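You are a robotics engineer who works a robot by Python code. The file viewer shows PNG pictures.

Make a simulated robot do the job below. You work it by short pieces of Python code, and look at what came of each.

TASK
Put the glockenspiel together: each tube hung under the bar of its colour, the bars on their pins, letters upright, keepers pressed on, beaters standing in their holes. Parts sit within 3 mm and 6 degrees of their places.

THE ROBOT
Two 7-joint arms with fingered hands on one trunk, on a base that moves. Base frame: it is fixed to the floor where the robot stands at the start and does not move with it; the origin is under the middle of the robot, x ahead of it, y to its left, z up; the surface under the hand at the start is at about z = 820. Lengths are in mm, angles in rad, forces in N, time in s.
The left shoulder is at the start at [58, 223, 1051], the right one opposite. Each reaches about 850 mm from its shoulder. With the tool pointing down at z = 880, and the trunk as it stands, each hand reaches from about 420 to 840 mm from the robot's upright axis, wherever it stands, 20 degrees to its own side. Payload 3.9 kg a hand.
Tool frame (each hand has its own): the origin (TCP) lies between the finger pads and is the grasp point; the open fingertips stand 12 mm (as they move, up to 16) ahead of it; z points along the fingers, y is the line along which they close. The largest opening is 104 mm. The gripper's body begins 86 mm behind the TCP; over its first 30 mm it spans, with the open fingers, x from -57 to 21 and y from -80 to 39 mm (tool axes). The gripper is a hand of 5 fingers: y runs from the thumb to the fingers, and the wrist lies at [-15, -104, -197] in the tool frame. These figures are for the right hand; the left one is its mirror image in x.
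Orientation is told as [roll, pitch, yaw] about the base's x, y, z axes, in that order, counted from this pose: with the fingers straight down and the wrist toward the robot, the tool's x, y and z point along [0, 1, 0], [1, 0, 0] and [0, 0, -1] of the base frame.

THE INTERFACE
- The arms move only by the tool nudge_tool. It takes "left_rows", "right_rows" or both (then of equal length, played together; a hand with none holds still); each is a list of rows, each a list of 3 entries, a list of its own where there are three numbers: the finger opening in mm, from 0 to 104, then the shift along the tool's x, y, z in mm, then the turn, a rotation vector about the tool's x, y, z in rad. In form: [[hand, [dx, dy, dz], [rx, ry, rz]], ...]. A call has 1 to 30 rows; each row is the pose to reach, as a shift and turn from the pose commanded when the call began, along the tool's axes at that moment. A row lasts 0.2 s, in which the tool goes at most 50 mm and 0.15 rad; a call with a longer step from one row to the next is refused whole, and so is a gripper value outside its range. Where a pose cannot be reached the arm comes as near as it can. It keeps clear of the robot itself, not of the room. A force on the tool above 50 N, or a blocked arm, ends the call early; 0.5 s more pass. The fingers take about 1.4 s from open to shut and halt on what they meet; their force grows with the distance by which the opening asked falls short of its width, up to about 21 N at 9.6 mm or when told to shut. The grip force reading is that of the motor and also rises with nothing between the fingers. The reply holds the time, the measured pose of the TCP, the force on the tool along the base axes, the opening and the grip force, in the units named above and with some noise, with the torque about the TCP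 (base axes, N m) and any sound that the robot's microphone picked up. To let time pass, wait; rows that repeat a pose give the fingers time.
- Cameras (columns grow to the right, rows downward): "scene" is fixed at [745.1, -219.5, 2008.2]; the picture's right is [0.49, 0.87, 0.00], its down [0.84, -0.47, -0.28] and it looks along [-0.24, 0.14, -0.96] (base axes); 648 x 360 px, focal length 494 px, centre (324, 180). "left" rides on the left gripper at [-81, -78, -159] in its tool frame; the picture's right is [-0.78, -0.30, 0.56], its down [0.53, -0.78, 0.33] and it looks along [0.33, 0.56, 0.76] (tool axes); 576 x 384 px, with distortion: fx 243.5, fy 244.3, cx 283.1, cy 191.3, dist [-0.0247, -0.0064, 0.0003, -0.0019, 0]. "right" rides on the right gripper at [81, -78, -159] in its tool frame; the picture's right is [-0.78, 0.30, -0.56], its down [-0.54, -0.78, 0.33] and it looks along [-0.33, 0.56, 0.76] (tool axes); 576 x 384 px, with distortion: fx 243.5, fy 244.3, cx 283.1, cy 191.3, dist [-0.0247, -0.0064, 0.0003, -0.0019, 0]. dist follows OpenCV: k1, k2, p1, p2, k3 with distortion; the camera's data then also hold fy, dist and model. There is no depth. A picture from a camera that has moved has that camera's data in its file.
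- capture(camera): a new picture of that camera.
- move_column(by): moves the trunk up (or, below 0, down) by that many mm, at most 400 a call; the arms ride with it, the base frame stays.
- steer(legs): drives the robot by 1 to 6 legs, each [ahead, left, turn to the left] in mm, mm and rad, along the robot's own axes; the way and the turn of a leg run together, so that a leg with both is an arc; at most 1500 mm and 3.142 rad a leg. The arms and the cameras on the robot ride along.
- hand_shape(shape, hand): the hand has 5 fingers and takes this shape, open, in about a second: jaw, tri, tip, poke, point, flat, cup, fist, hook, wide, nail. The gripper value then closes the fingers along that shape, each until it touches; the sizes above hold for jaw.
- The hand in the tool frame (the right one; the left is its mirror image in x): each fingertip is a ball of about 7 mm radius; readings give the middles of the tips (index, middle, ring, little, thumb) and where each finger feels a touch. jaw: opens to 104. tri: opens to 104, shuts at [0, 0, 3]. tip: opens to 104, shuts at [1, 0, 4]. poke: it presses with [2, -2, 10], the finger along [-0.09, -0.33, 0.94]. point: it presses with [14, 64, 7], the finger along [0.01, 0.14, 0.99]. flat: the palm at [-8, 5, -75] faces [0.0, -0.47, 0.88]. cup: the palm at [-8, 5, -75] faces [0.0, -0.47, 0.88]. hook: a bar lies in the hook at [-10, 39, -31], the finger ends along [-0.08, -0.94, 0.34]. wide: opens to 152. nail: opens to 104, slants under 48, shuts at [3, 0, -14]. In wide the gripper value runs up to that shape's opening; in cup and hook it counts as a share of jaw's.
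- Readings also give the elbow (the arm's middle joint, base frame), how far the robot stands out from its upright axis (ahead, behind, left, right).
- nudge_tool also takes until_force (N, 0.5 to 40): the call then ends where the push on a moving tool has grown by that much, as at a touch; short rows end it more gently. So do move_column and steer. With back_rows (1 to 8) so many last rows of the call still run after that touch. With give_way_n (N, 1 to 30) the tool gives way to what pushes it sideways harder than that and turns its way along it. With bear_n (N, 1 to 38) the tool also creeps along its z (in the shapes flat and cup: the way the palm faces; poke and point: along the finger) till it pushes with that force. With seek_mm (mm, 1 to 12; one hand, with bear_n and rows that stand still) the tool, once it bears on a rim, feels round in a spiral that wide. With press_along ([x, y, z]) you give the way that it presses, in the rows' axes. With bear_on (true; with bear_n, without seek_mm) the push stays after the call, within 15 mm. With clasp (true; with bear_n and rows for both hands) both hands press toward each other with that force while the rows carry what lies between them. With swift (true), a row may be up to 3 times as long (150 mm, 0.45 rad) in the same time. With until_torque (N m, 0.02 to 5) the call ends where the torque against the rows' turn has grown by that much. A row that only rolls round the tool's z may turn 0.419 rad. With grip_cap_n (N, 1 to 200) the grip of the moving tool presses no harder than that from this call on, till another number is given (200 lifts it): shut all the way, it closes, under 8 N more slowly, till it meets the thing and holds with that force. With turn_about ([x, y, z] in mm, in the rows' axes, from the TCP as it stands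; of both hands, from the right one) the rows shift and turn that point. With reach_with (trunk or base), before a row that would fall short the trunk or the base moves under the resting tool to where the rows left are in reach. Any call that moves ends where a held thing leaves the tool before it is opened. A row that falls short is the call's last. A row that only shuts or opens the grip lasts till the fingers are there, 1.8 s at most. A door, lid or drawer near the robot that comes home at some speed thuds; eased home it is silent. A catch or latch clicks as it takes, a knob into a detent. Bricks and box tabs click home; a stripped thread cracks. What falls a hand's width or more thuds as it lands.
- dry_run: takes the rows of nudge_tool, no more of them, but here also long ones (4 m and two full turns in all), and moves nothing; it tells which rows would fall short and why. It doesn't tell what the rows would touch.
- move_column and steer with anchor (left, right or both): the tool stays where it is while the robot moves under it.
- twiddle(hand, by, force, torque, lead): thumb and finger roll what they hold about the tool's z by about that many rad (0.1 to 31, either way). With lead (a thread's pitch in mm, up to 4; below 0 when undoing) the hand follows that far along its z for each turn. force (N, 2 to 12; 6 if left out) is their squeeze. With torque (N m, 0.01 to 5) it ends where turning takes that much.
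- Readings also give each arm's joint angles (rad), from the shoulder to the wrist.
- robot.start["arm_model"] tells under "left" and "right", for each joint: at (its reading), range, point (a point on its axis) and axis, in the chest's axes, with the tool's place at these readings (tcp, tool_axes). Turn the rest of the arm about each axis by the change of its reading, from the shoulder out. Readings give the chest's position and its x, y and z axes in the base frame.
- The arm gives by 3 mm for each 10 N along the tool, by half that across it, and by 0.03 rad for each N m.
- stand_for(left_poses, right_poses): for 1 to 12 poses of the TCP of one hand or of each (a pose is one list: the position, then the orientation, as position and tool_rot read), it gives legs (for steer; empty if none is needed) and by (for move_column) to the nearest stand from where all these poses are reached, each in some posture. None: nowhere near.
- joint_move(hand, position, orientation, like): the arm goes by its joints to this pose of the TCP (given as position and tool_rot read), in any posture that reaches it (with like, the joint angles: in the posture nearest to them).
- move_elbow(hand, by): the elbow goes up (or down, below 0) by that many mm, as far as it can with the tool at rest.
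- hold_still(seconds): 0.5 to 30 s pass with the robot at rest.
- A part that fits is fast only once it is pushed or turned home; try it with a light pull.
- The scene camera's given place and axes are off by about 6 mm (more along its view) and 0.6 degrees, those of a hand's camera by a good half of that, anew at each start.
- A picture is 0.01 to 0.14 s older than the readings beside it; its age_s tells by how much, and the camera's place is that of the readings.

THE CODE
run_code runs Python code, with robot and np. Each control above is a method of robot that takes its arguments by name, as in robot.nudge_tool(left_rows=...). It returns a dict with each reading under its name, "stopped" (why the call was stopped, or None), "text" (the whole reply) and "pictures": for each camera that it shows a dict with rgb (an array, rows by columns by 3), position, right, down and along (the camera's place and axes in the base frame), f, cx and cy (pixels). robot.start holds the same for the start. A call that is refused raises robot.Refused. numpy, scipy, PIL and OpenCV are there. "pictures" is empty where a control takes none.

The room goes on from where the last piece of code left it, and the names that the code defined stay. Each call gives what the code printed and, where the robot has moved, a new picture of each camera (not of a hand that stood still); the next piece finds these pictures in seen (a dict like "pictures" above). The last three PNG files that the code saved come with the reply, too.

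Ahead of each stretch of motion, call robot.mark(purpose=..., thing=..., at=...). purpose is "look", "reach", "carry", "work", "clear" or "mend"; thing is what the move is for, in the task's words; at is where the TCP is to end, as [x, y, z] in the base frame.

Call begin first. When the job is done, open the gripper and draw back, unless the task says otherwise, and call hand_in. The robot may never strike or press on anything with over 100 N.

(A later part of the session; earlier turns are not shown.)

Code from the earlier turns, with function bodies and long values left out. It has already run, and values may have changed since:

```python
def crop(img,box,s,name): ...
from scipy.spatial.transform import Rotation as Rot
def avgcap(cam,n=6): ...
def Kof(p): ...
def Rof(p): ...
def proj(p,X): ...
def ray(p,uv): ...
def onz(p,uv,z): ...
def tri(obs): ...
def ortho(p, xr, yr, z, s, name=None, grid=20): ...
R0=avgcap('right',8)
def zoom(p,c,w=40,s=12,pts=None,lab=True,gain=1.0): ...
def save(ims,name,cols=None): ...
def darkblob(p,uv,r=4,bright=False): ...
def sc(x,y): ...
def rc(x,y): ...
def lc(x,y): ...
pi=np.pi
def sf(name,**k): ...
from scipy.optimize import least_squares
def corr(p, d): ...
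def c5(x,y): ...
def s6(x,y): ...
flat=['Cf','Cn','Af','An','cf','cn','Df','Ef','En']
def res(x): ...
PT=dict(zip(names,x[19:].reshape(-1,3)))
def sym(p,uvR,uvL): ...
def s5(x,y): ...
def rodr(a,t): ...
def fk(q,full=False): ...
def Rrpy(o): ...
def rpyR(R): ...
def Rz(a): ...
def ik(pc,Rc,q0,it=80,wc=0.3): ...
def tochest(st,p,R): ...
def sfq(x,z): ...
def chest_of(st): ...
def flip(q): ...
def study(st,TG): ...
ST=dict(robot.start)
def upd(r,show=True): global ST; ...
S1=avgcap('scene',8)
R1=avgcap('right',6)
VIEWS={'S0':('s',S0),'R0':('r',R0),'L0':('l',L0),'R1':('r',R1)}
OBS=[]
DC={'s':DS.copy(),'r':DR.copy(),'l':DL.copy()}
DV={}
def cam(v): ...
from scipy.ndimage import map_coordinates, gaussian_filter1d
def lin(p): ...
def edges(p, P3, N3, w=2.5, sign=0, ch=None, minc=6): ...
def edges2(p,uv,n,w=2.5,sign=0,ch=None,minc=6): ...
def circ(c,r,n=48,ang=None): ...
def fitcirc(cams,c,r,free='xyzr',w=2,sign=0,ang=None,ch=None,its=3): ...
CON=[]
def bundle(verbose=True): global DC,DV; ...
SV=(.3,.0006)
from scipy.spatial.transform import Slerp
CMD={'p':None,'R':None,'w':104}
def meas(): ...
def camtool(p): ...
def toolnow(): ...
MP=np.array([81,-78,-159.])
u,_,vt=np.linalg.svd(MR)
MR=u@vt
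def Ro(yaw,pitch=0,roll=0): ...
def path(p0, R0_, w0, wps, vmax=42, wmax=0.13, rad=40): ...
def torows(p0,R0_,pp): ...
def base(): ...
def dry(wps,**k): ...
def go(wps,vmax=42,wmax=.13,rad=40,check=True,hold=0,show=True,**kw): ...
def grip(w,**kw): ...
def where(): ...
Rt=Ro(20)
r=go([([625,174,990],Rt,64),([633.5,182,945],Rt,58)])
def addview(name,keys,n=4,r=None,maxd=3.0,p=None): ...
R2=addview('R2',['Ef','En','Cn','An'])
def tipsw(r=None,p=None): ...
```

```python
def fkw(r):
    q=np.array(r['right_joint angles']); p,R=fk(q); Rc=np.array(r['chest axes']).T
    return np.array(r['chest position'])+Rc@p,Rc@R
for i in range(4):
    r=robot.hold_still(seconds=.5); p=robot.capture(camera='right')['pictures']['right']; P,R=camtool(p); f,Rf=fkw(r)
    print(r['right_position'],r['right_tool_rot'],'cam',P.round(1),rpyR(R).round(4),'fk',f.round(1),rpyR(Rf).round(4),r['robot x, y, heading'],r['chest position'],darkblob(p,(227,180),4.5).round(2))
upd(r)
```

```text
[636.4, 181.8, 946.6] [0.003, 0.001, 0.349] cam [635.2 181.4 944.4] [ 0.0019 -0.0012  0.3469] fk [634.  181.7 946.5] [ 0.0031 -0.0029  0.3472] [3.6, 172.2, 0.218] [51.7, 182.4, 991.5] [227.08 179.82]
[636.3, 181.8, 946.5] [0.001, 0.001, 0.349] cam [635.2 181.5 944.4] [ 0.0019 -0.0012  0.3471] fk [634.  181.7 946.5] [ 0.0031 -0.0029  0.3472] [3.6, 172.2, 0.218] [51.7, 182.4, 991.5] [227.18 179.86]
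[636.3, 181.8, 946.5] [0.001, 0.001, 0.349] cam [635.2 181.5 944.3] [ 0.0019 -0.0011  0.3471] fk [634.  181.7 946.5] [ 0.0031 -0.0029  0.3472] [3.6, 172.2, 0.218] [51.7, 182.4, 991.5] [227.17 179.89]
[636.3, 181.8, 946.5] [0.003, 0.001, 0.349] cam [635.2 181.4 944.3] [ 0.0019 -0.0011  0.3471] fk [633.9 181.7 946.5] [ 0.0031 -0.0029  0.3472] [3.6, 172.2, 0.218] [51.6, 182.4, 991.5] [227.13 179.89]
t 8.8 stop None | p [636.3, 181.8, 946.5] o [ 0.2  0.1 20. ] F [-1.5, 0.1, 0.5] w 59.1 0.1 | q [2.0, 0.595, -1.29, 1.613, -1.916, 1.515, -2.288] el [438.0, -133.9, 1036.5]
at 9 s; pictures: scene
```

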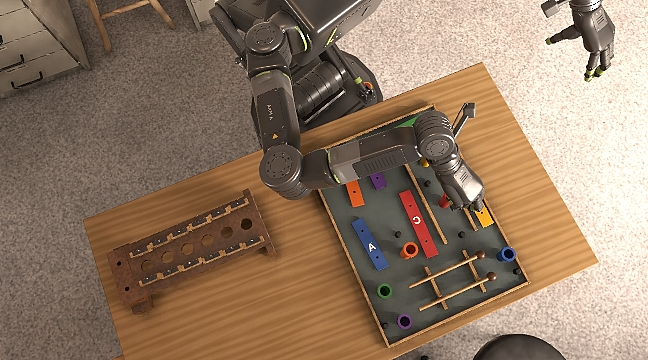

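```python
def rmean(Rs,w=None): return Rot.from_matrix(np.array(Rs)).mean(w).as_matrix()
def settool(p,P,R):
    p['position']=P+R@MP; M=MR@R.T; p['right'],p['down'],p['along']=M; p['tool']=(P,R)
KF={'var':100.,'last':None}
def fuse(p=None):
    p=p or robot.capture(camera='right')['pictures']['right']
    a,Ra=meas(); b,Rb=camtool(p); f,Rf=fkw(ST)
    return .42*a+.42*b+.16*f,rmean([Ra,Rb,Rf],[.42,.42,.16])
def toolnow(): return fuse()
def kfupd():
    if KF['last']==ST['clock']: return
    KF['last']=ST['clock']; P,R=fuse()
    if CMD['p'] is None: CMD['p'],CMD['R']=P,R; KF['var']=1.; return
    g=max(KF['var']/(KF['var']+1),.15); KF['var']=(1-g)*KF['var']+.02
    CMD['p']=CMD['p']+g*(P-CMD['p']); CMD['R']=rmean([CMD['R'],R],[1-g,g])
def base():
    if CMD['p'] is None: KF['last']=None
    if CMD['p'] is None or np.linalg.norm(ST['right_force'])<3: kfupd()
    return CMD['p'],CMD['R']
def snap(n=3,usecmd=.4):
    p=avgcap('right',n); P,R=fuse(p); c,Rc=base()
    p['raw']=(P,R)
    if np.linalg.norm(P-c)<3: P=(1-usecmd)*P+usecmd*c; R=rmean([R,Rc],[1-usecmd,usecmd])
    settool(p,P,R); p['st']=dict(ST); p['cmd']=(c.copy(),Rc.copy()); return p
settool(R0,np.array([496.3,-217.3,1143.2]),Rrpy([0.0005,0.001,0]))
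settool(R1,np.array([534.6,65.7,1084.6]),Rrpy([0.0005,0.0033,0.2125]))
settool(R2,np.array([635.7,181.4,945.5]),Rrpy([0.002,0,0.348]))
CMD['p'],CMD['R']=R2['tool']; KF['var']=.5; KF['last']=ST['clock']
TZ={'tR':909,'tY':891.5,'tO':899.5,'tB':874.5,'tG':881,'tP':867.5}
def addcirc(v,k,r=10.8,sign=1,w=3,sg=.2,ang=None,ch=None):
    c=cam(v); x,e,n=fitcirc([c],PT[k],r,free='xyr',sign=sign,w=w,ang=ang,ch=ch)
    OBS[:]=[o for o in OBS if not(o[0]==v and o[1]==k)]
    print(v,k,(x[:3]-PT[k]).round(1),'r',x[3].round(2),round(e,2),n)
    if e<.35: OBS.append((v,k,proj(c,x[:3])[0],sg))
for k,vs in dict(tR=['S0','R1','L0','R2'],tY=['S0','R1','L0','R2'],tO=['S0','R1','L0','R0','R2'],tG=['S0','L0','R0'],tP=['S0','L0','R0'],tB=['S0','R1','L0','R2']).items():
    for v in vs: addcirc(v,k,w=4 if v=='R2' else 2)
SV=(.5,.0012)
bundle()
print({k:PT[k].round(1).tolist() for k in PT})
def tcam(p=None):
    # camera in the tool frame
    q=dict(p or R2); settool(q,np.zeros(3),np.eye(3)); return corr(q,DC['r'])
print(proj(tcam(),np.array(ST['right_fingertips']))[[0,1,4]])
```

```text
S0 tR [ 0.6 -0.1  0. ] r 10.87 0.11 48
R1 tR [2.4 0.6 0. ] r 10.8 0.08 48
L0 tR [0.3 0.5 0. ] r 10.24 0.06 48
R2 tR [ 2.6 -1.7  0. ] r 11.11 0.1 48
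S0 tY [ 0.7 -0.4  0. ] r 10.91 0.13 48
R1 tY [1.4 0.6 0. ] r 10.98 0.1 48
L0 tY [0.3 0.6 0. ] r 10.56 0.09 48
R2 tY [ 1.1 -1.   0. ] r 11.17 0.16 41
S0 tO [0.3 0.1 0. ] r 10.83 0.13 48
R1 tO [1.5 1.  0. ] r 10.81 0.1 48
L0 tO [-0.1  0.9  0. ] r 10.47 0.07 48
R0 tO [0.4 1.7 0. ] r 10.79 0.1 48
R2 tO [ 2.5 -2.7  0. ] r 11.08 0.13 43
S0 tG [-0.6  0.1  0. ] r 10.95 0.11 48
L0 tG [-0.1 -0.2  0. ] r 10.4 0.12 48
R0 tG [0.2 1.4 0. ] r 10.69 0.09 48
S0 tP [ 1. -0.  0.] r 10.96 0.13 48
L0 tP [-0.5  1.1  0. ] r 9.99 0.11 48
R0 tP [-0.1  1.3  0. ] r 10.61 0.08 48
S0 tB [0.3 0.2 0. ] r 10.9 0.15 48
R1 tB [3.7 1.1 0. ] r 10.4 0.09 48
L0 tB [ 0.5 -0.1  0. ] r 9.5 0.08 48
R2 tB [ 5.2 -1.1  0. ] r 10.96 0.09 48
cost 14.9 n 253 135
s [-2.09 -1.21  0.28] [ 6.3  3.9 -9.2] sd [3.3 3.3 3.3] [2.9 2.5 2.6]
r [-1.53  0.38 -1.08] [0.6 2.6 9.1] sd [2.1 1.9 2.1] [2.5 2.1 2.2]
l [ 0.32 -1.51  0.2 ] [-2.  -3.2 -2.2] sd [2.  2.1 2.1] [2.5 2.7 2.7]
R0 [-0.19 -0.15  0.03] [ 0.7 -0.5  0.2]
L0 [ 0.01 -0.04  0.01] [-0.1 -0.1 -0.1]
R1 [ 0.28  0.27 -0.39] [-0.7  0.5 -0.5]
R2 [-0.12 -0.1   0.3 ] [0.  0.1 0.6]
{'Cf': [692.9, 93.9, 836.2], 'Cn': [600.3, 107.0, 836.2], 'Af': [669.1, -28.1, 836.2], 'An': [596.9, -26.8, 836.2], 'cf': [501.0, 72.2, 836.2], 'cn': [435.2, 78.9, 836.2], 'Df': [504.3, 4.9, 836.2], 'Ef': [699.6, 249.7, 836.2], 'En': [616.5, 257.7, 836.2], 'Gl': [425.4, 221.5, 846.9], 'Gr': [423.9, 145.4, 845.6], 'tO': [694.5, 35.7, 903.2], 'tG': [744.4, -59.6, 884.7], 'tP': [822.5, -52.9, 871.0], 'tR': [633.5, 182.3, 912.3], 'tY': [522.3, 199.7, 895.7], 'tB': [811.2, 232.1, 878.6], 'b1': [782.6, 185.4, 847.7], 'b2': [836.2, 179.3, 848.4], 'e1': [764.0, -1.3, 846.6], 'e2': [818.6, -7.0, 847.0], 'k1': [646.6, 43.4, 837.0], 'k2': [720.6, 176.4, 838.6], 'k3': [573.3, 173.2, 839.4], 'k4': [469.6, 134.5, 837.8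], 'h2': [459.5, -306.9, 904.8], 'h4': [451.1, -400.6, 904.8], 'h5': [446.4, -447.2, 904.8], 'h6': [442.4, -493.7, 904.8], 'bf': [467.1, -551.9, 904.8], 'Dn': [418.6, 25.7, 836.2]}
[[283.29278811 195.99100469]
 [298.78086457 206.39142662]
 [264.80285228 282.52543023]]
at 9 s; pictures: none, as the robot has not moved
```

```python
def H(i): return PT['h2']+(PT['h6']-PT['h2'])/4*(i-2)
print(H(1))
for y0 in (20,5):
  for y1 in (0,-20,-45):
    for via in ([600,-120,1000],[650,-200,1000]):
        Rt=Ro(y0); R1_=Ro(y1)
        t=dry([([633.5,182,912],Rt,60),([633.5,182,1000],Rt,60),(via,Ro((y0+y1)/2),60),([480,-190,1000],R1_,60),([463,-260,1000],R1_,60),([463,-260,915],R1_,60)])
        print(y0,y1,via,t[:170])
```

```text
[ 463.7440673  -260.20266627  904.79275425]
20 0 [600, -120, 1000] every row is in reach
20 0 [650, -200, 1000] every row is in reach
20 -20 [600, -120, 1000] every row is in reach
20 -20 [650, -200, 1000] every row is in reach
20 -45 [600, -120, 1000] right hand would fall short: row 15, 16, 17, 18, 19, 20 (row 15: joint 1, 6 at its end (1 is at the shoulder); short by 13.0 mm and 0.052 rad; another posture of the arm 
20 -45 [650, -200, 1000] right hand would fall short: row 17, 18, 19, 20, 21, 22 (row 17: joint 1, 6 at its end (1 is at the shoulder); short by 10.0 mm and 0.035 rad; another posture of the arm 
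5 0 [600, -120, 1000] every row is in reach
5 0 [650, -200, 1000] every row is in reach
5 -20 [600, -120, 1000] every row is in reach
5 -20 [650, -200, 1000] every row is in reach
5 -45 [600, -120, 1000] right hand would fall short: row 15, 16, 17, 18, 19, 20 (row 15: joint 1, 6 at its end (1 is at the shoulder); short by 10.0 mm and 0.035 rad; another posture of the arm 
5 -45 [650, -200, 1000] right hand would fall short: row 18, 19, 20, 21, 22, 23 (row 18: joint 1, 6 at its end (1 is at the shoulder); short by 11.0 mm and 0.035 rad; another posture of the arm
at 9 s; pictures: scene
```

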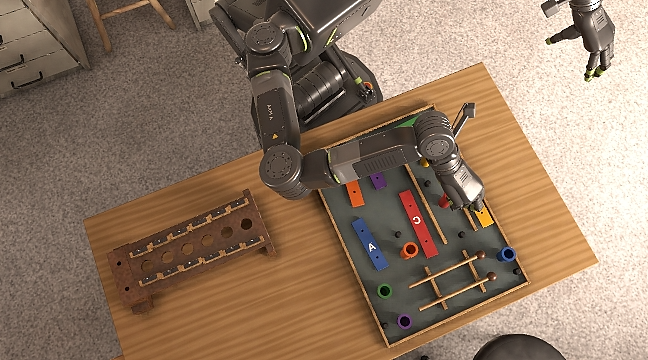

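```python
print(ST['clock'],CMD['p'],CMD['w'])
Rt=Ro(20)
tgt=PT['tR']+Rt@np.array([0,-.85,0.5])
r=go([(tgt,Rt,47)],vmax=20); print(r['right_fingertips']); where()
R3=addview('R3',['Ef','En'],p=snap())
addcirc('R3','tR',w=4); addcirc('R3','tY',w=4); addcirc('R3','tB',w=4)
def intool(p,X): P,R=p['tool']; return (np.array(X)-P)@R
save([zoom(R3,(280,240),60,9,pts=proj(tcam(),np.r_[np.array(ST['right_fingertips'])[[0,1,4]],[[0,0,0]]]))],'a.png')
bundle(); print(intool(R3,PT['tR']),PT['tR'],PT['Ef'])
```

```text
8.8 [635.7 181.4 945.5] 58.0
t 10.0 stop None | p [634.0, 183.2, 912.2] o [-0.1 -0.1 20.2] F [0.0, -1.0, -0.6] w 46.7 0.0 | q [1.944, 0.618, -1.316, 1.674, -1.963, 1.473, -2.251] el [438.9, -141.2, 1016.1]
    right joints allow a turn about the tool's z of : [2.094, -0.524]
[[8.8, 30.5, 3.8], [-8.3, 31.0, 4.1], [-24.9, -7.1, -55.2], [-36.9, -8.2, -62.3], [-0.2, -31.4, 3.1]]
tool [633.  182.8 912.1] [-0.13 -0.1  20.22] | cmd (array([632.7, 182. , 911.8]), array([ 0.,  0., 20.]))
[('Ef', [0.1, 0.4]), ('En', [0.4, 0.4])]
R3 tR [-0.  -0.4  0. ] r 10.93 0.11 48
R3 tY [ 0.2 -0.3  0. ] r 11.01 0.37 41
R3 tB [-0.2 -0.7  0. ] r 10.58 0.1 48
cost 15.4 n 267 141
s [-2.04 -1.16  0.34] [ 6.1  3.8 -9. ] sd [3.3 3.3 3.2] [2.8 2.5 2.6]
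r [-1.45  0.32 -0.98] [0.6 3.  9.1] sd [2.1 1.9 2.1] [2.5 2.  2.1]
l [ 0.4  -1.72  0.32] [-1.7 -3.  -2.1] sd [2.  2.1 2. ] [2.4 2.7 2.7]
R0 [-0.19 -0.13  0.03] [ 0.6 -0.5  0.2]
L0 [ 0.01 -0.04  0.01] [-0.1 -0.1 -0.1]
R1 [ 0.3   0.31 -0.33] [-0.8  0.5 -0.5]
R2 [-0.03 -0.    0.39] [-0.2  0.2  0.7]
R3 [-0.1  -0.15 -0.11] [ 0.4 -0.1 -0.1]
[-0.80264194  0.59645736 -0.32581193] [633.72779517 182.05711165 912.32352054] [699.78728737 249.45861589 836.13902474]
at 10 s; pictures: scene, right, a.png
```

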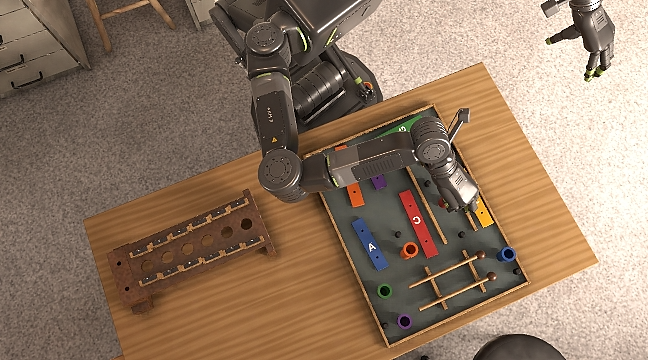

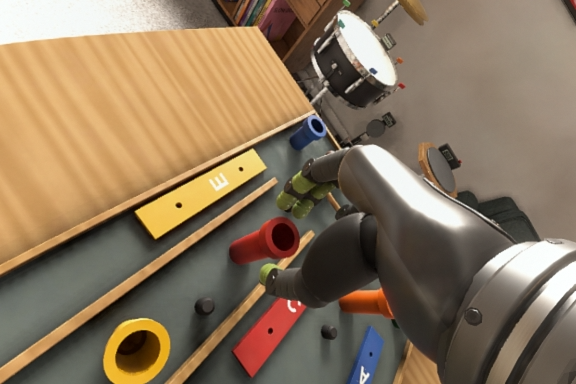

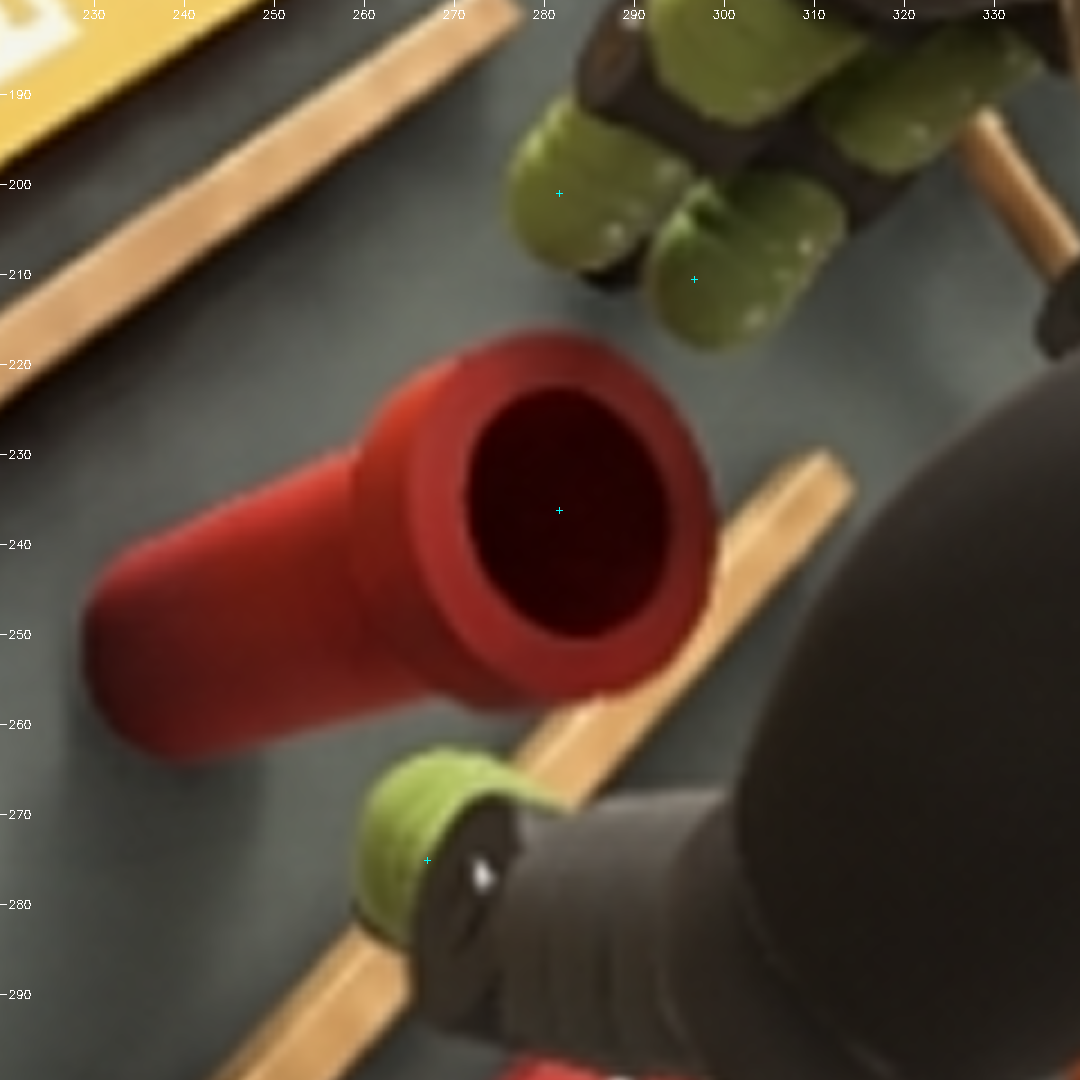

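```python
r=grip(22,grip_cap_n=10)
print({k:v for k,v in r.items() if k.startswith('right_') and k not in ('right_joint angles',)})
G1=snap()
def tubefit(p,L,x0=None,show=None):
    # tube in the tool frame: top centre (x,y,z) and the bottom centre's offset
    c=tcam(p)
    x,e,n=fitcirc([c],[0,.8,0] if x0 is None else x0,10.95,free='xyz',sign=1,w=4)
    return x,e,n
print(tubefit(R3,80),tubefit(G1,80))
save([zoom(R3,(270,240),50,9),zoom(G1,(270,240),50,9)],'a.png')
```

```text
t 11.1 stop None | p [633.9, 183.3, 912.4] o [-0.1 -0.1 20.2] F [0.1, 0.5, 0.2] w 29.1 10.2 | q [1.944, 0.618, -1.316, 1.672, -1.963, 1.473, -2.251] el [441.6, -140.3, 1018.9]
    right joints allow a turn about the tool's z of : [2.094, -0.524]
   tips [[8.8, 20.8, 4.2], [-8.4, 21.4, 3.1], [-25.1, -6.4, -60.1], [-35.9, -8.8, -65.0], [0.7, -19.8, 2.3]]
{'right_position': [633.9, 183.3, 912.4], 'right_tool_rot': [-0.001, -0.002, 0.352], 'right_force': [0.1, 0.5, 0.2], 'right_mean force': [-0.03, -0.22, -0.03], 'right_moment': [-0.01, 0.01, -0.01], 'right_grip_width': 29.1, 'right_grip_force': 10.2, 'right_shape': 'tri', 'right_fingertips': [[8.8, 20.8, 4.2], [-8.4, 21.4, 3.1], [-25.1, -6.4, -60.1], [-35.9, -8.8, -65.0], [0.7, -19.8, 2.3]], 'right_touch': [[8.5, 16.1, 3.7], [-6.0, 16.1, 2.8], None, None, [1.0, -15.2, 1.8]], 'right_elbow': [441.6, -140.3, 1018.9]}
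(array([-1.12834228,  0.60237281, -0.09688412, 10.95      ]), np.float64(0.11897657207039596), 48) (array([-2.04656534,  2.62442464,  1.34510153, 10.95      ]), np.float64(0.18484964963518738), 48)
at 11 s; pictures: scene, right, a.png
```

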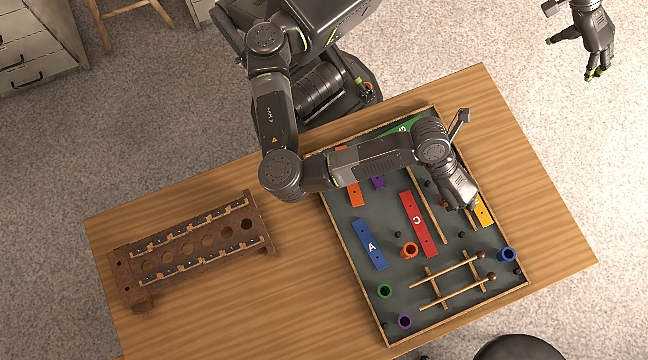

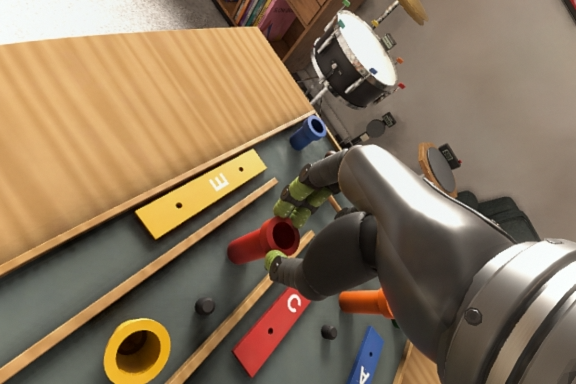

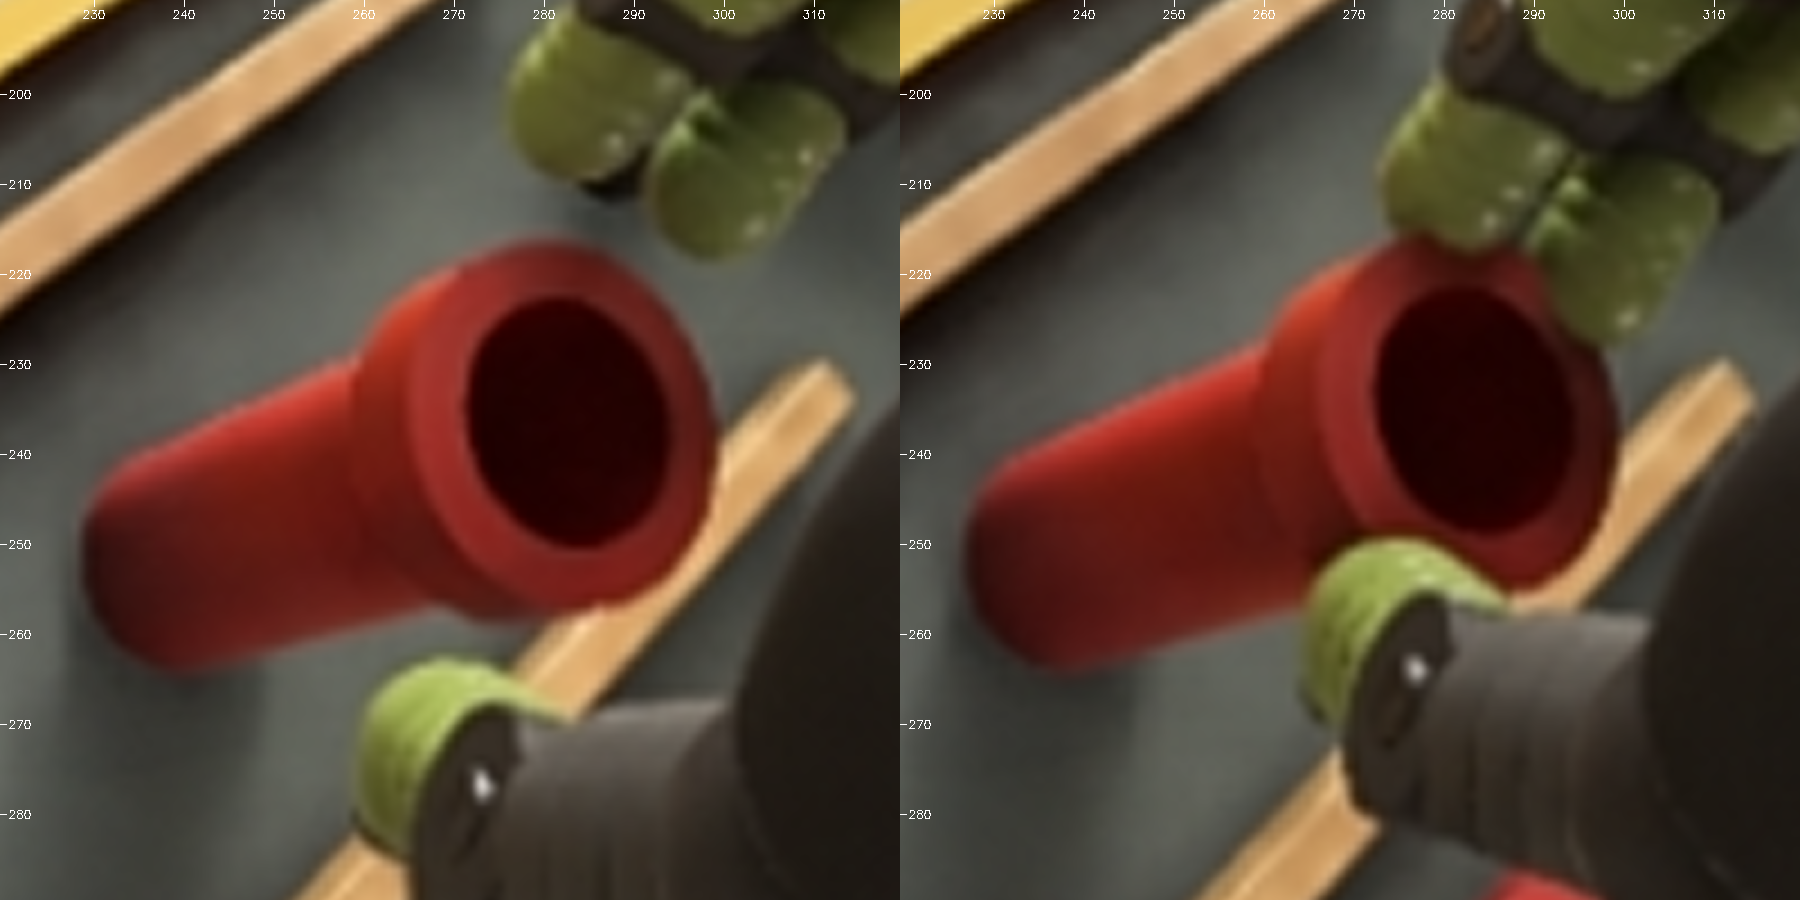

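```python
robot.mark(purpose='carry',thing='red tube',at=[463,-260,916])
p0,_=base()
r=go([(p0+[0,0,95],Ro(20),22),([600,-60,1007],Ro(5),22),([515,-205,1005],Ro(-5),22)])
print(r['right_touch'],r['right_fingertips']); where()
R4=snap(); VIEWS['R4']=('r',R4)
save([zoom(R4,(270,290),94,6,pts=proj(cam('R4'),[H(i) for i in range(1,7)]))],'a.png')
```

```text
t 15.0 stop None | p [517.1, -203.5, 1007.4] o [-0.1  0.3 -5. ] F [0.1, 0.3, 0.1] w 28.3 9.9 | q [2.101, 1.527, -1.052, 1.904, -1.703, 1.794, -2.555] el [229.3, -338.8, 999.0]
    right joints allow a turn about the tool's z of : [0.524, -0.349]
[[7.2, 16.2, 3.5], [-6.3, 15.7, 2.7], None, None, [0.2, -15.2, 2.1]] [[8.8, 20.8, 4.2], [-8.9, 20.3, 2.9], [-24.9, -5.1, -64.3], [-36.8, -5.1, -70.1], [0.7, -19.8, 2.3]]
tool [ 516.1 -203.9 1007. ] [-0.1   0.28 -5.03] | cmd (array([ 515., -205., 1005.]), array([ 0.,  0., -5.]))
at 15 s; pictures: scene, right, a.png
```

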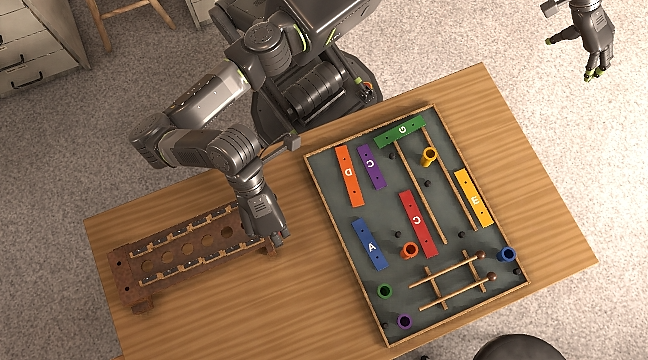

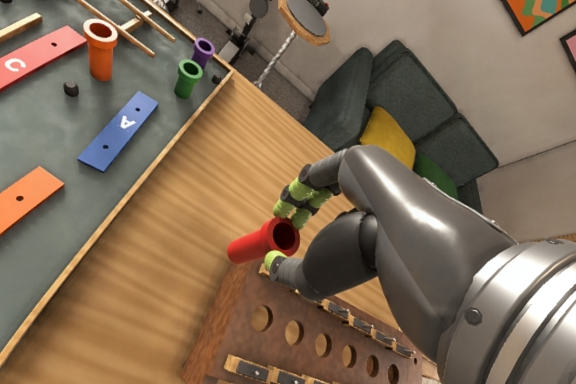

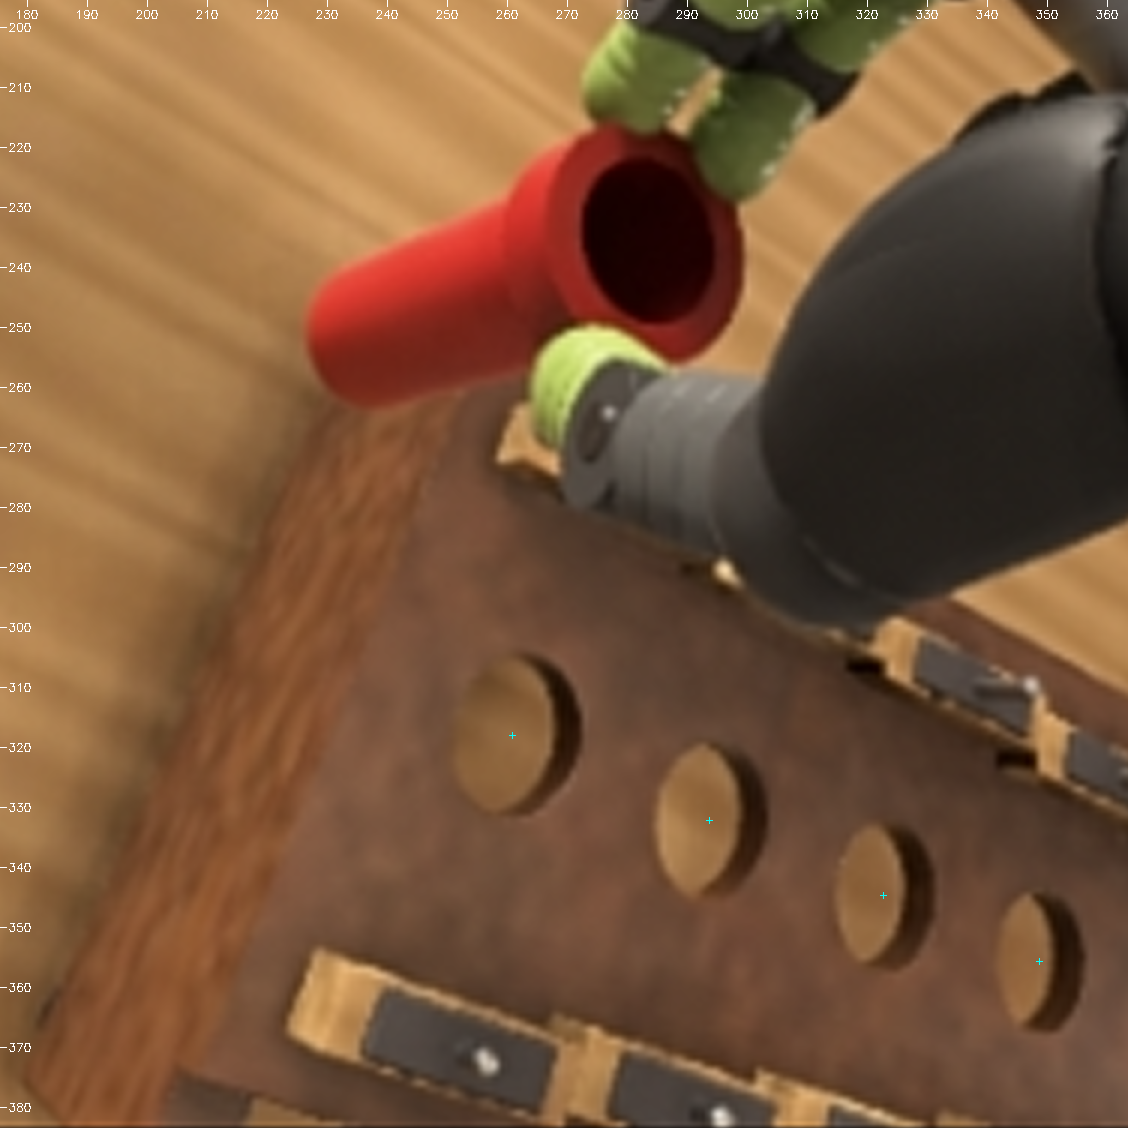

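```python
VIEWS['S1']=('s',S1)
for i in (1,3): PT['h%d'%i]=H(i)
addview('R4',['Cf','Af','An','Df'],p=R4)
for k in ['tO','tG','tP']: addcirc('R4',k,w=2)
for i in range(1,7): addcirc('R4','h%d'%i,r=13.2,sign=0,w=1.6)
for i in (1,2,4,5,6): addcirc('R0','h%d'%i,r=13.2,sign=0,w=1.0,sg=.3)
OBS[:]=[o for o in OBS if not(o[0]=='S0' and o[1][0]=='h')]
for i in range(1,7): addcirc('S1','h%d'%i,r=13.2,sign=0,w=1.2,sg=.35)
bundle()
print({k:PT[k].round(1).tolist() for k in PT if k[0] in 'htb' or k in('Cf','Ef')})
def tubemodel(x,L,rb,c):
    # x: top centre (3), bottom offset (2) in tool frame. returns list of (P3, P3 shifted outward)
    top=x[:3]; ax=np.array([x[3],x[4],L]); ax/=np.linalg.norm(ax); e1=np.cross([0,1,0],ax); e1/=np.linalg.norm(e1); e2=np.cross(ax,e1)
    a=np.linspace(0,2*pi,36,endpoint=False); N=np.outer(np.cos(a),e1)+np.outer(np.sin(a),e2)
    P=[top+10.95*N]; Tn=[np.cross(N,ax)]; Nn=[N]
    v=c['position']-top; vp=v-ax*(v@ax); dd=np.linalg.norm(vp); vp/=dd; wv=np.cross(ax,vp); al=np.arccos(rb/dd)
    for sgn in (1,-1):
        n=np.cos(al)*vp+sgn*np.sin(al)*wv; s=np.linspace(max(L-45,22 if sgn*0==0 else 0),L-2,12)
        P.append(top+np.outer(s,ax)+rb*n); Tn.append(np.tile(ax,(12,1))); Nn.append(np.tile(n,(12,1)))
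    a=np.linspace(-al*.9,al*.9,24); N=np.outer(np.cos(a),vp)+np.outer(np.sin(a),wv)
    P.append(top+L*ax+rb*N); Tn.append(np.cross(N,ax)); Nn.append(np.tile(ax,(24,1))*1+.3*N)
    return np.concatenate(P),np.concatenate(Tn),np.concatenate(Nn)
def tubefit(p,x0,L,rb,free,name=None,w0=3,pri=None):
    c=tcam(p); x=np.r_[x0,L,rb].astype(float)
    for it in range(4):
        P,Tn,Nn=tubemodel(x[:5],x[5],x[6],c); uv=proj(c,P); t=proj(c,P+.1*Tn)-uv; t/=np.linalg.norm(t,axis=1,keepdims=True); n=np.c_[t[:,1],-t[:,0]]
        e,n,ok=edges2(c,uv,n,w0 if it==0 else 1.5)
        def f(y):
            z=x.copy(); z[free]=y; r=((proj(c,tubemodel(z[:5],z[5],z[6],c)[0])-e)*n).sum(1)[ok]
            return r if pri is None else np.r_[r,pri(z)]
        s=least_squares(f,x[free],loss='soft_l1',f_scale=.15); x[free]=s.x
    im=zoom(p,(265,240),45,8,pts=proj(c,tubemodel(x[:5],x[5],x[6],c)[0]))
    return x,np.median(abs(s.fun)),im
t0=intool(R3,PT['tR'])
x,e,im1=tubefit(R3,np.r_[t0,0,0],81,12.3,[0,1,5,6]); print(x.round(2),e); LR,RB=x[5],x[6]
x2,e,im2=tubefit(R4,np.r_[t0[0],1.5,t0[2],1.5,0],LR,RB,[0,1,3,4]); print(x2.round(2),e)
x3,e,_=tubefit(R4,x2[:5],LR,RB,[0,1,2,3,4]); print(x3.round(2),e)
save([im1,im2],'a.png')
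```

```text
[('Cf', [0.6, 0.6]), ('Af', [0.4, 0.4]), ('An', [0.3, 0.4]), ('Df', [0.8, 0.6])]
R4 tO [-0.7 -1.   0. ] r 10.77 0.11 48
R4 tG [-0.6 -0.6  0. ] r 10.75 0.09 48
R4 tP [-0.5 -0.2  0. ] r 10.62 0.09 48
R4 h1 [ 0.5 -1.2  0. ] r 13.26 0.38 42
R4 h2 [ 0.3 -0.9  0. ] r 13.38 0.34 46
R4 h3 [ 0.2 -0.8  0. ] r 13.43 0.31 46
R4 h4 [-0.1 -0.5  0. ] r 13.31 0.3 47
R4 h5 [ 0.3 -0.9  0. ] r 13.18 0.21 48
R4 h6 [-0.3 -1.1  0. ] r 13.12 0.12 36
R0 h1 [ 0.4 -0.8  0. ] r 13.33 0.1 48
R0 h2 [-0.2  0.1  0. ] r 12.63 0.33 31
R0 h4 [-0.1 -0.6  0. ] r 13.28 0.15 42
R0 h5 [ 0.  -0.8  0. ] r 13.42 0.22 42
R0 h6 [-0.2 -1.   0. ] r 13.33 0.24 42
S1 h1 [ 1.  -0.1  0. ] r 13.09 0.28 48
S1 h2 [ 1.1 -0.2  0. ] r 13.47 0.19 48
S1 h3 [0.9 0.1 0. ] r 12.65 0.4 46
S1 h4 [1.5 0.5 0. ] r 12.11 0.26 48
S1 h5 [1.6 0.6 0. ] r 12.0 0.33 46
S1 h6 [1.1 0.4 0. ] r 11.96 0.53 45
cost 20.7 n 298 150
s [-1.75 -3.1  -1.19] [ 4.4  3.1 -7.9] sd [3.2 3.4 3.1] [2.8 2.4 2.4]
r [-1.28  0.57 -0.68] [0.5 2.6 9.7] sd [1.9 1.8 2. ] [2.2 1.8 1.9]
l [ 0.78 -1.98  0.35] [-1.8 -3.2 -1.5] sd [1.9 2.  2. ] [2.3 2.5 2.5]
R0 [-0.13 -0.    0.23] [ 0.4 -0.3 -0.1]
L0 [ 0.02 -0.05  0.01] [-0.1 -0.1 -0.1]
R1 [ 0.36  0.35 -0.38] [-0.9  0.6 -0.6]
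R2 [-0.04 -0.01  0.44] [-0.1  0.2  0.7]
R3 [-0.14 -0.18 -0.08] [ 0.4 -0.2 -0.1]
R4 [-0.05 -0.12 -0.21] [ 0.1 -0.2  0.3]
{'Cf': [693.4, 93.3, 835.5], 'Ef': [700.2, 249.3, 835.5], 'tO': [694.9, 34.9, 902.5], 'tG': [744.8, -60.4, 884.0], 'tP': [822.9, -53.6, 870.5], 'tR': [633.9, 181.8, 911.9], 'tY': [522.7, 199.2, 895.2], 'tB': [811.9, 231.4, 877.9], 'b1': [783.2, 184.9, 846.9], 'b2': [836.9, 178.7, 847.6], 'h2': [459.7, -308.0, 904.3], 'h4': [451.1, -401.6, 904.3], 'h5': [446.6, -448.5, 904.3], 'h6': [442.0, -495.3, 904.3], 'bf': [466.8, -553.2, 904.3], 'h1': [464.3, -261.5, 904.3], 'h3': [455.3, -353.7, 904.9]}
[-1.24  0.69  0.11  0.    0.   80.62 12.83] 0.17469541872461244
[-1.97  1.58  0.11  2.53 -1.43 80.62 12.83] 0.1446664753751327
[-2.43  2.    1.    2.72 -1.6  80.62 12.83] 0.1900234509447655
at 15 s; pictures: a.png
```

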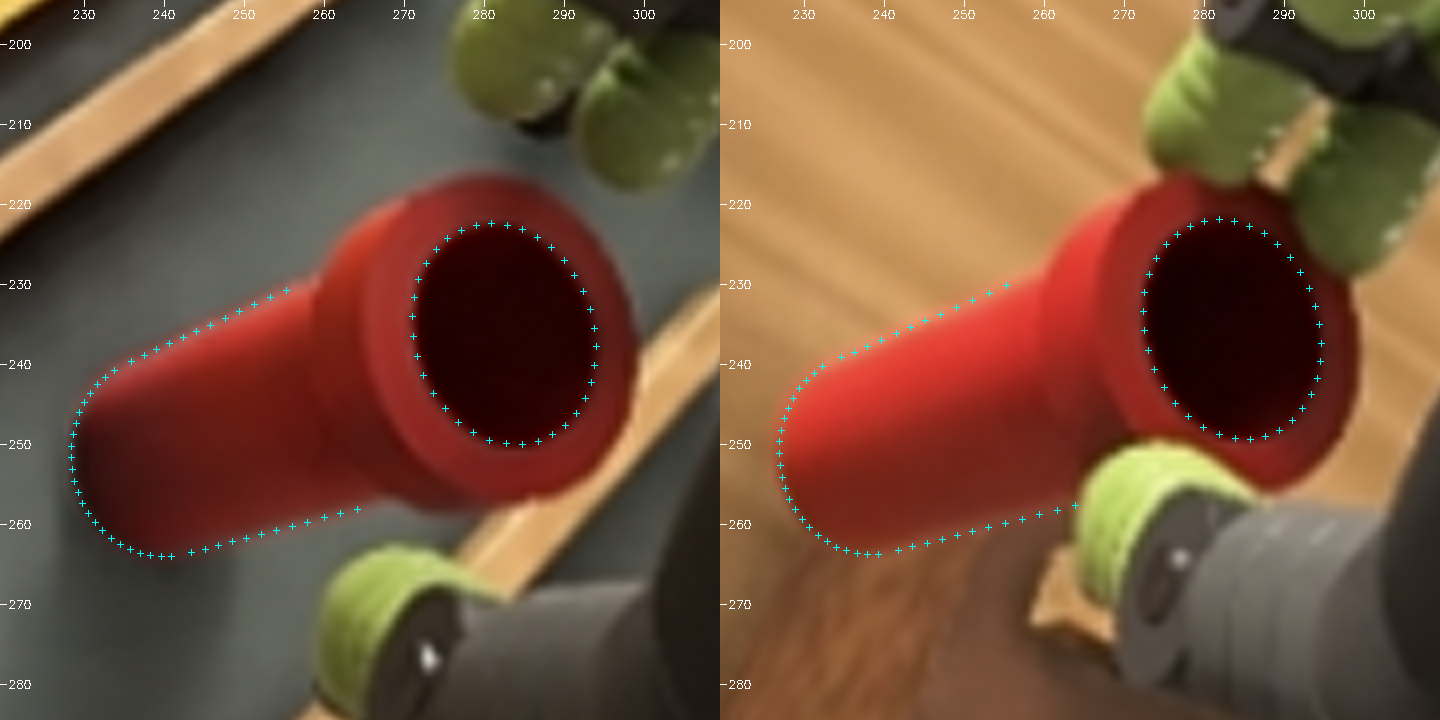

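```python
def tubepose(x,L,yaw,bottom):
    ax=np.array([x[3],x[4],L]); ax/=np.linalg.norm(ax)
    R=Ro(yaw); a=R@ax; v=np.cross(a,[0,0,-1.]); R=Rot.from_rotvec(v/np.linalg.norm(v)*np.arcsin(np.linalg.norm(v))).as_matrix()@R
    return np.array(bottom)-R@(x[:3]+L*ax),R
XT=x2.copy()
P,R=tubepose(XT,LR,-5,PT['h1']+[0,0,6]); print(P,np.degrees(rpyR(R)))
r=go([(P+[8,8,8],R,22),(P,R,22)],vmax=25,rad=10); where()
R5=snap(); VIEWS['R5']=('r',R5)
x5,e,im=tubefit(R5,XT[:5],LR,RB,[0,1,3,4]); print(x5.round(2),e)
for i in range(1,7): addcirc('R5','h%d'%i,r=13.3,sign=0,w=1.6)
c=cam('R5')
save([im,zoom(R5,(245,275),45,8,pts=proj(c,np.r_[circ(PT['h1'],13.3,24)[0],circ(PT['h2'],13.3,24)[0]]))],'a.png')
```

```text
[ 462.85422137 -259.40520438  990.93411309] [-1.79895001 -1.01744769 -4.98402556]
t 16.5 stop None | p [459.7, -258.7, 991.2] o [-1.7 -1.1 -5.2] F [1.1, 1.0, -0.1] w 26.8 10.2 | q [2.152, 1.761, -1.052, 1.984, -1.642, 1.772, -2.705] el [158.9, -355.7, 974.4]
    right joints allow a turn about the tool's z of : [0.524, -0.175]
tool [ 460.1 -259.2  990.9] [-1.76 -1.14 -5.18] | cmd (array([ 462.9, -259.4,  990.9]), array([-1.8 , -1.02, -4.98]))
[-2.18  0.89  0.11  2.93  0.42 80.62 12.83] 0.1021228071890555
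R5 h1 [ 1.1 -2.4  0. ] r 13.81 0.58 29
R5 h2 [-0.8  0.4  0. ] r 11.66 0.62 38
R5 h3 [-0.1 -0.6  0. ] r 12.27 0.65 28
R5 h4 [ 0.9 -1.2  0. ] r 13.43 0.27 32
R5 h5 [ 0.7 -1.3  0. ] r 13.12 0.35 47
R5 h6 [ 0.8 -1.6  0. ] r 13.19 0.15 48
at 16 s; pictures: scene, right, a.png
```

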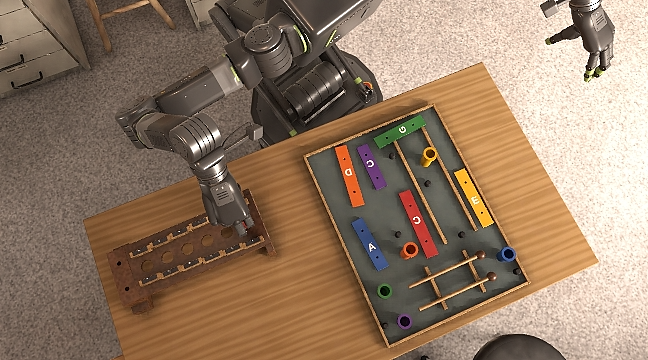

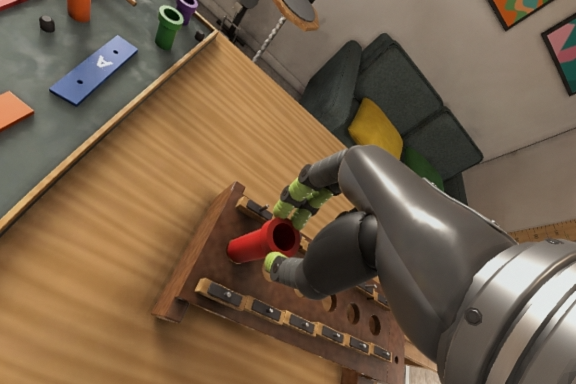

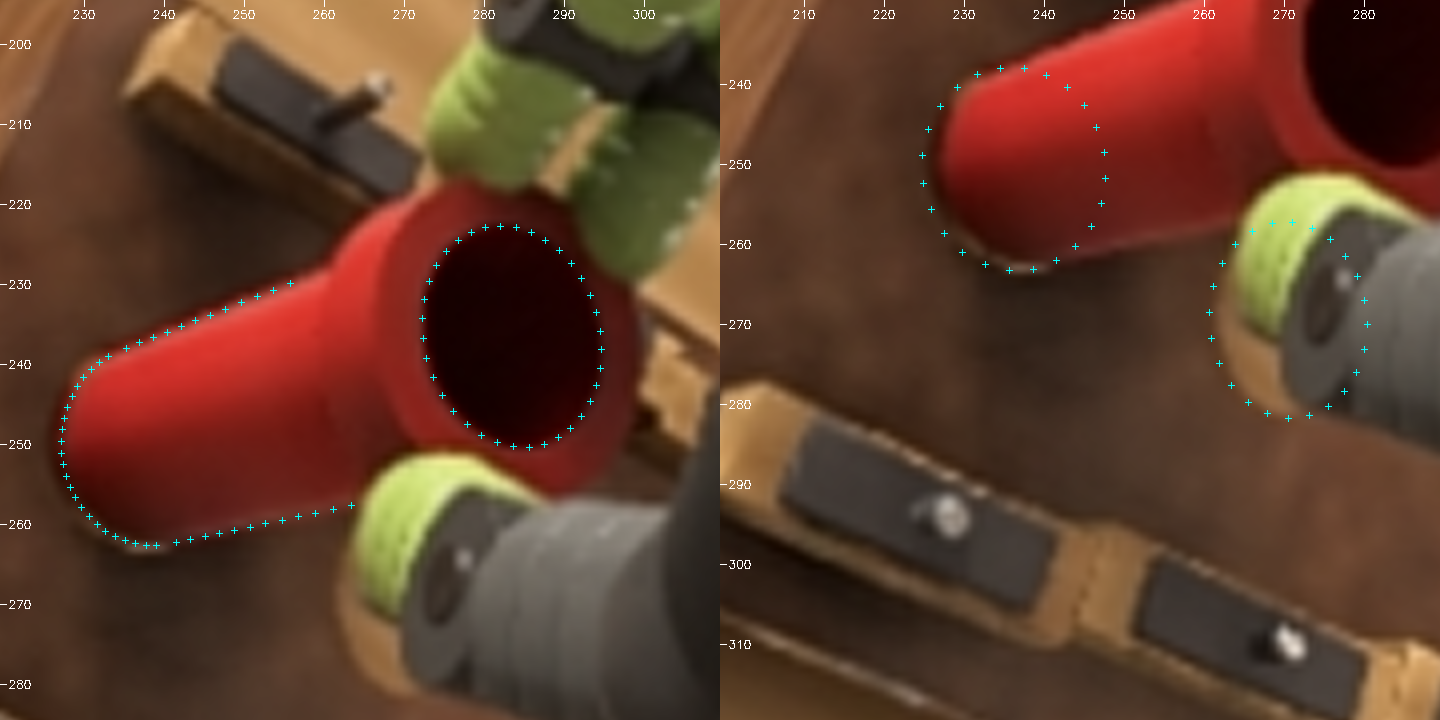

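```python
print(ST['right_touch'],ST['right_fingertips'],ST['chest position'],ST['right_moment'])
print(R5['raw'][0],R5['tool'][0],meas()[0],fkw(ST)[0])
OBS[:]=[o for o in OBS if o[0]!='R5']
addview('R5',['Af','An'],p=R5)
for k in ['tG','tP']: addcirc('R5',k,w=2)
for i in (5,6): addcirc('R5','h%d'%i,r=13.3,sign=0,w=1.6)
x,e,n=fitcirc([cam('R5')],PT['h2'],13.3,free='xy',w=2,ang=np.radians(np.linspace(80,200,20))); print(x-np.r_[PT['h2'],13.3],e,n)
OBS.append(('R5','h2',proj(cam('R5'),x[:3])[0],.3))
addcirc('R4','h1',r=13.3,sign=0,w=1.0); addcirc('R4','h3',r=13.3,sign=0,w=1.0)
bundle()
def vtool(v):
    # tool pose of a view after the fit
    t,p=VIEWS[v]; c=cam(v); tc=tcam(p); R=Rof(c).T@Rof(tc); return c['position']-R@tc['position'],R
Pt,Rt=vtool('R5'); x5,e,im=tubefit(R5,x5[:5],LR,RB,[0,1,3,4])
ax=np.array([x5[3],x5[4],LR]); ax/=np.linalg.norm(ax)
print('tool',Pt.round(2),'bottom',(Pt+Rt@(x5[:3]+LR*ax)).round(2),'top',(Pt+Rt@x5[:3]).round(2),'h1',PT['h1'].round(2))
save([zoom(R4,(270,240),45,9),zoom(R5,(270,240),45,9,gain=1.5)],'a.png')
```

```text
[[7.4, 14.6, 4.6], [-6.8, 14.9, 2.4], None, None, [0.3, -14.4, 3.0]] [[8.7, 20.3, 4.0], [-8.9, 20.3, 2.9], [-25.2, -4.6, -65.7], [-36.8, -5.1, -70.1], [-0.4, -21.1, 2.9]] [52.2, 181.0, 988.9] [-0.02, 0.02, -0.02]
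[ 460.05173694 -259.19758962  990.86608345] [ 460.95619386 -259.26459396  990.88803893] [ 459.7 -258.7  991.2] [ 458.68359053 -260.14464415  993.22443675]
[('Af', [0.7, 0.2]), ('An', [0.9, 0.2])]
R5 tG [ 0.7 -0.7  0. ] r 10.73 0.09 48
R5 tP [ 0.6 -1.   0. ] r 10.57 0.07 18
R5 h5 [ 0.7 -1.3  0. ] r 13.12 0.35 47
R5 h6 [ 0.8 -1.6  0. ] r 13.19 0.15 48
[ 0.49596991 -1.26844175  0.          0.        ] 0.30725509803054846 19
R4 h1 [ 0.1 -0.2  0. ] r 13.34 0.23 41
R4 h3 [ 0.  -0.5  0. ] r 13.41 0.27 46
cost 22.1 n 318 156
s [-1.72 -3.45 -1.54] [ 4.3  3.  -8.4] sd [3.2 3.3 3. ] [2.8 2.4 2.3]
r [-1.37  0.65 -1.05] [0.8 2.4 9.2] sd [1.9 1.8 2. ] [2.  1.7 1.8]
l [ 0.73 -1.77  0.03] [-2.  -3.4 -2.1] sd [1.9 1.9 2. ] [2.3 2.5 2.4]
L0 [ 0.02 -0.05  0.  ] [-0.1 -0.1 -0.1]
R1 [ 0.41  0.38 -0.37] [-1.   0.7 -0.6]
R2 [-0.07 -0.01  0.44] [-0.1  0.1  0.8]
R3 [-0.16 -0.16 -0.08] [ 0.4 -0.2 -0.1]
R4 [ 0.15 -0.15 -0.13] [0.1 0.  0.1]
R5 [-0.4   0.02 -0.15] [ 0.  -0.6  0.3]
tool [ 460.75 -258.81  990.69] bottom [ 463.27 -260.6   910.07] top [ 461.31 -260.98  990.66] h1 [ 464.25 -261.65  904.77]
at 16 s; pictures: a.png
```

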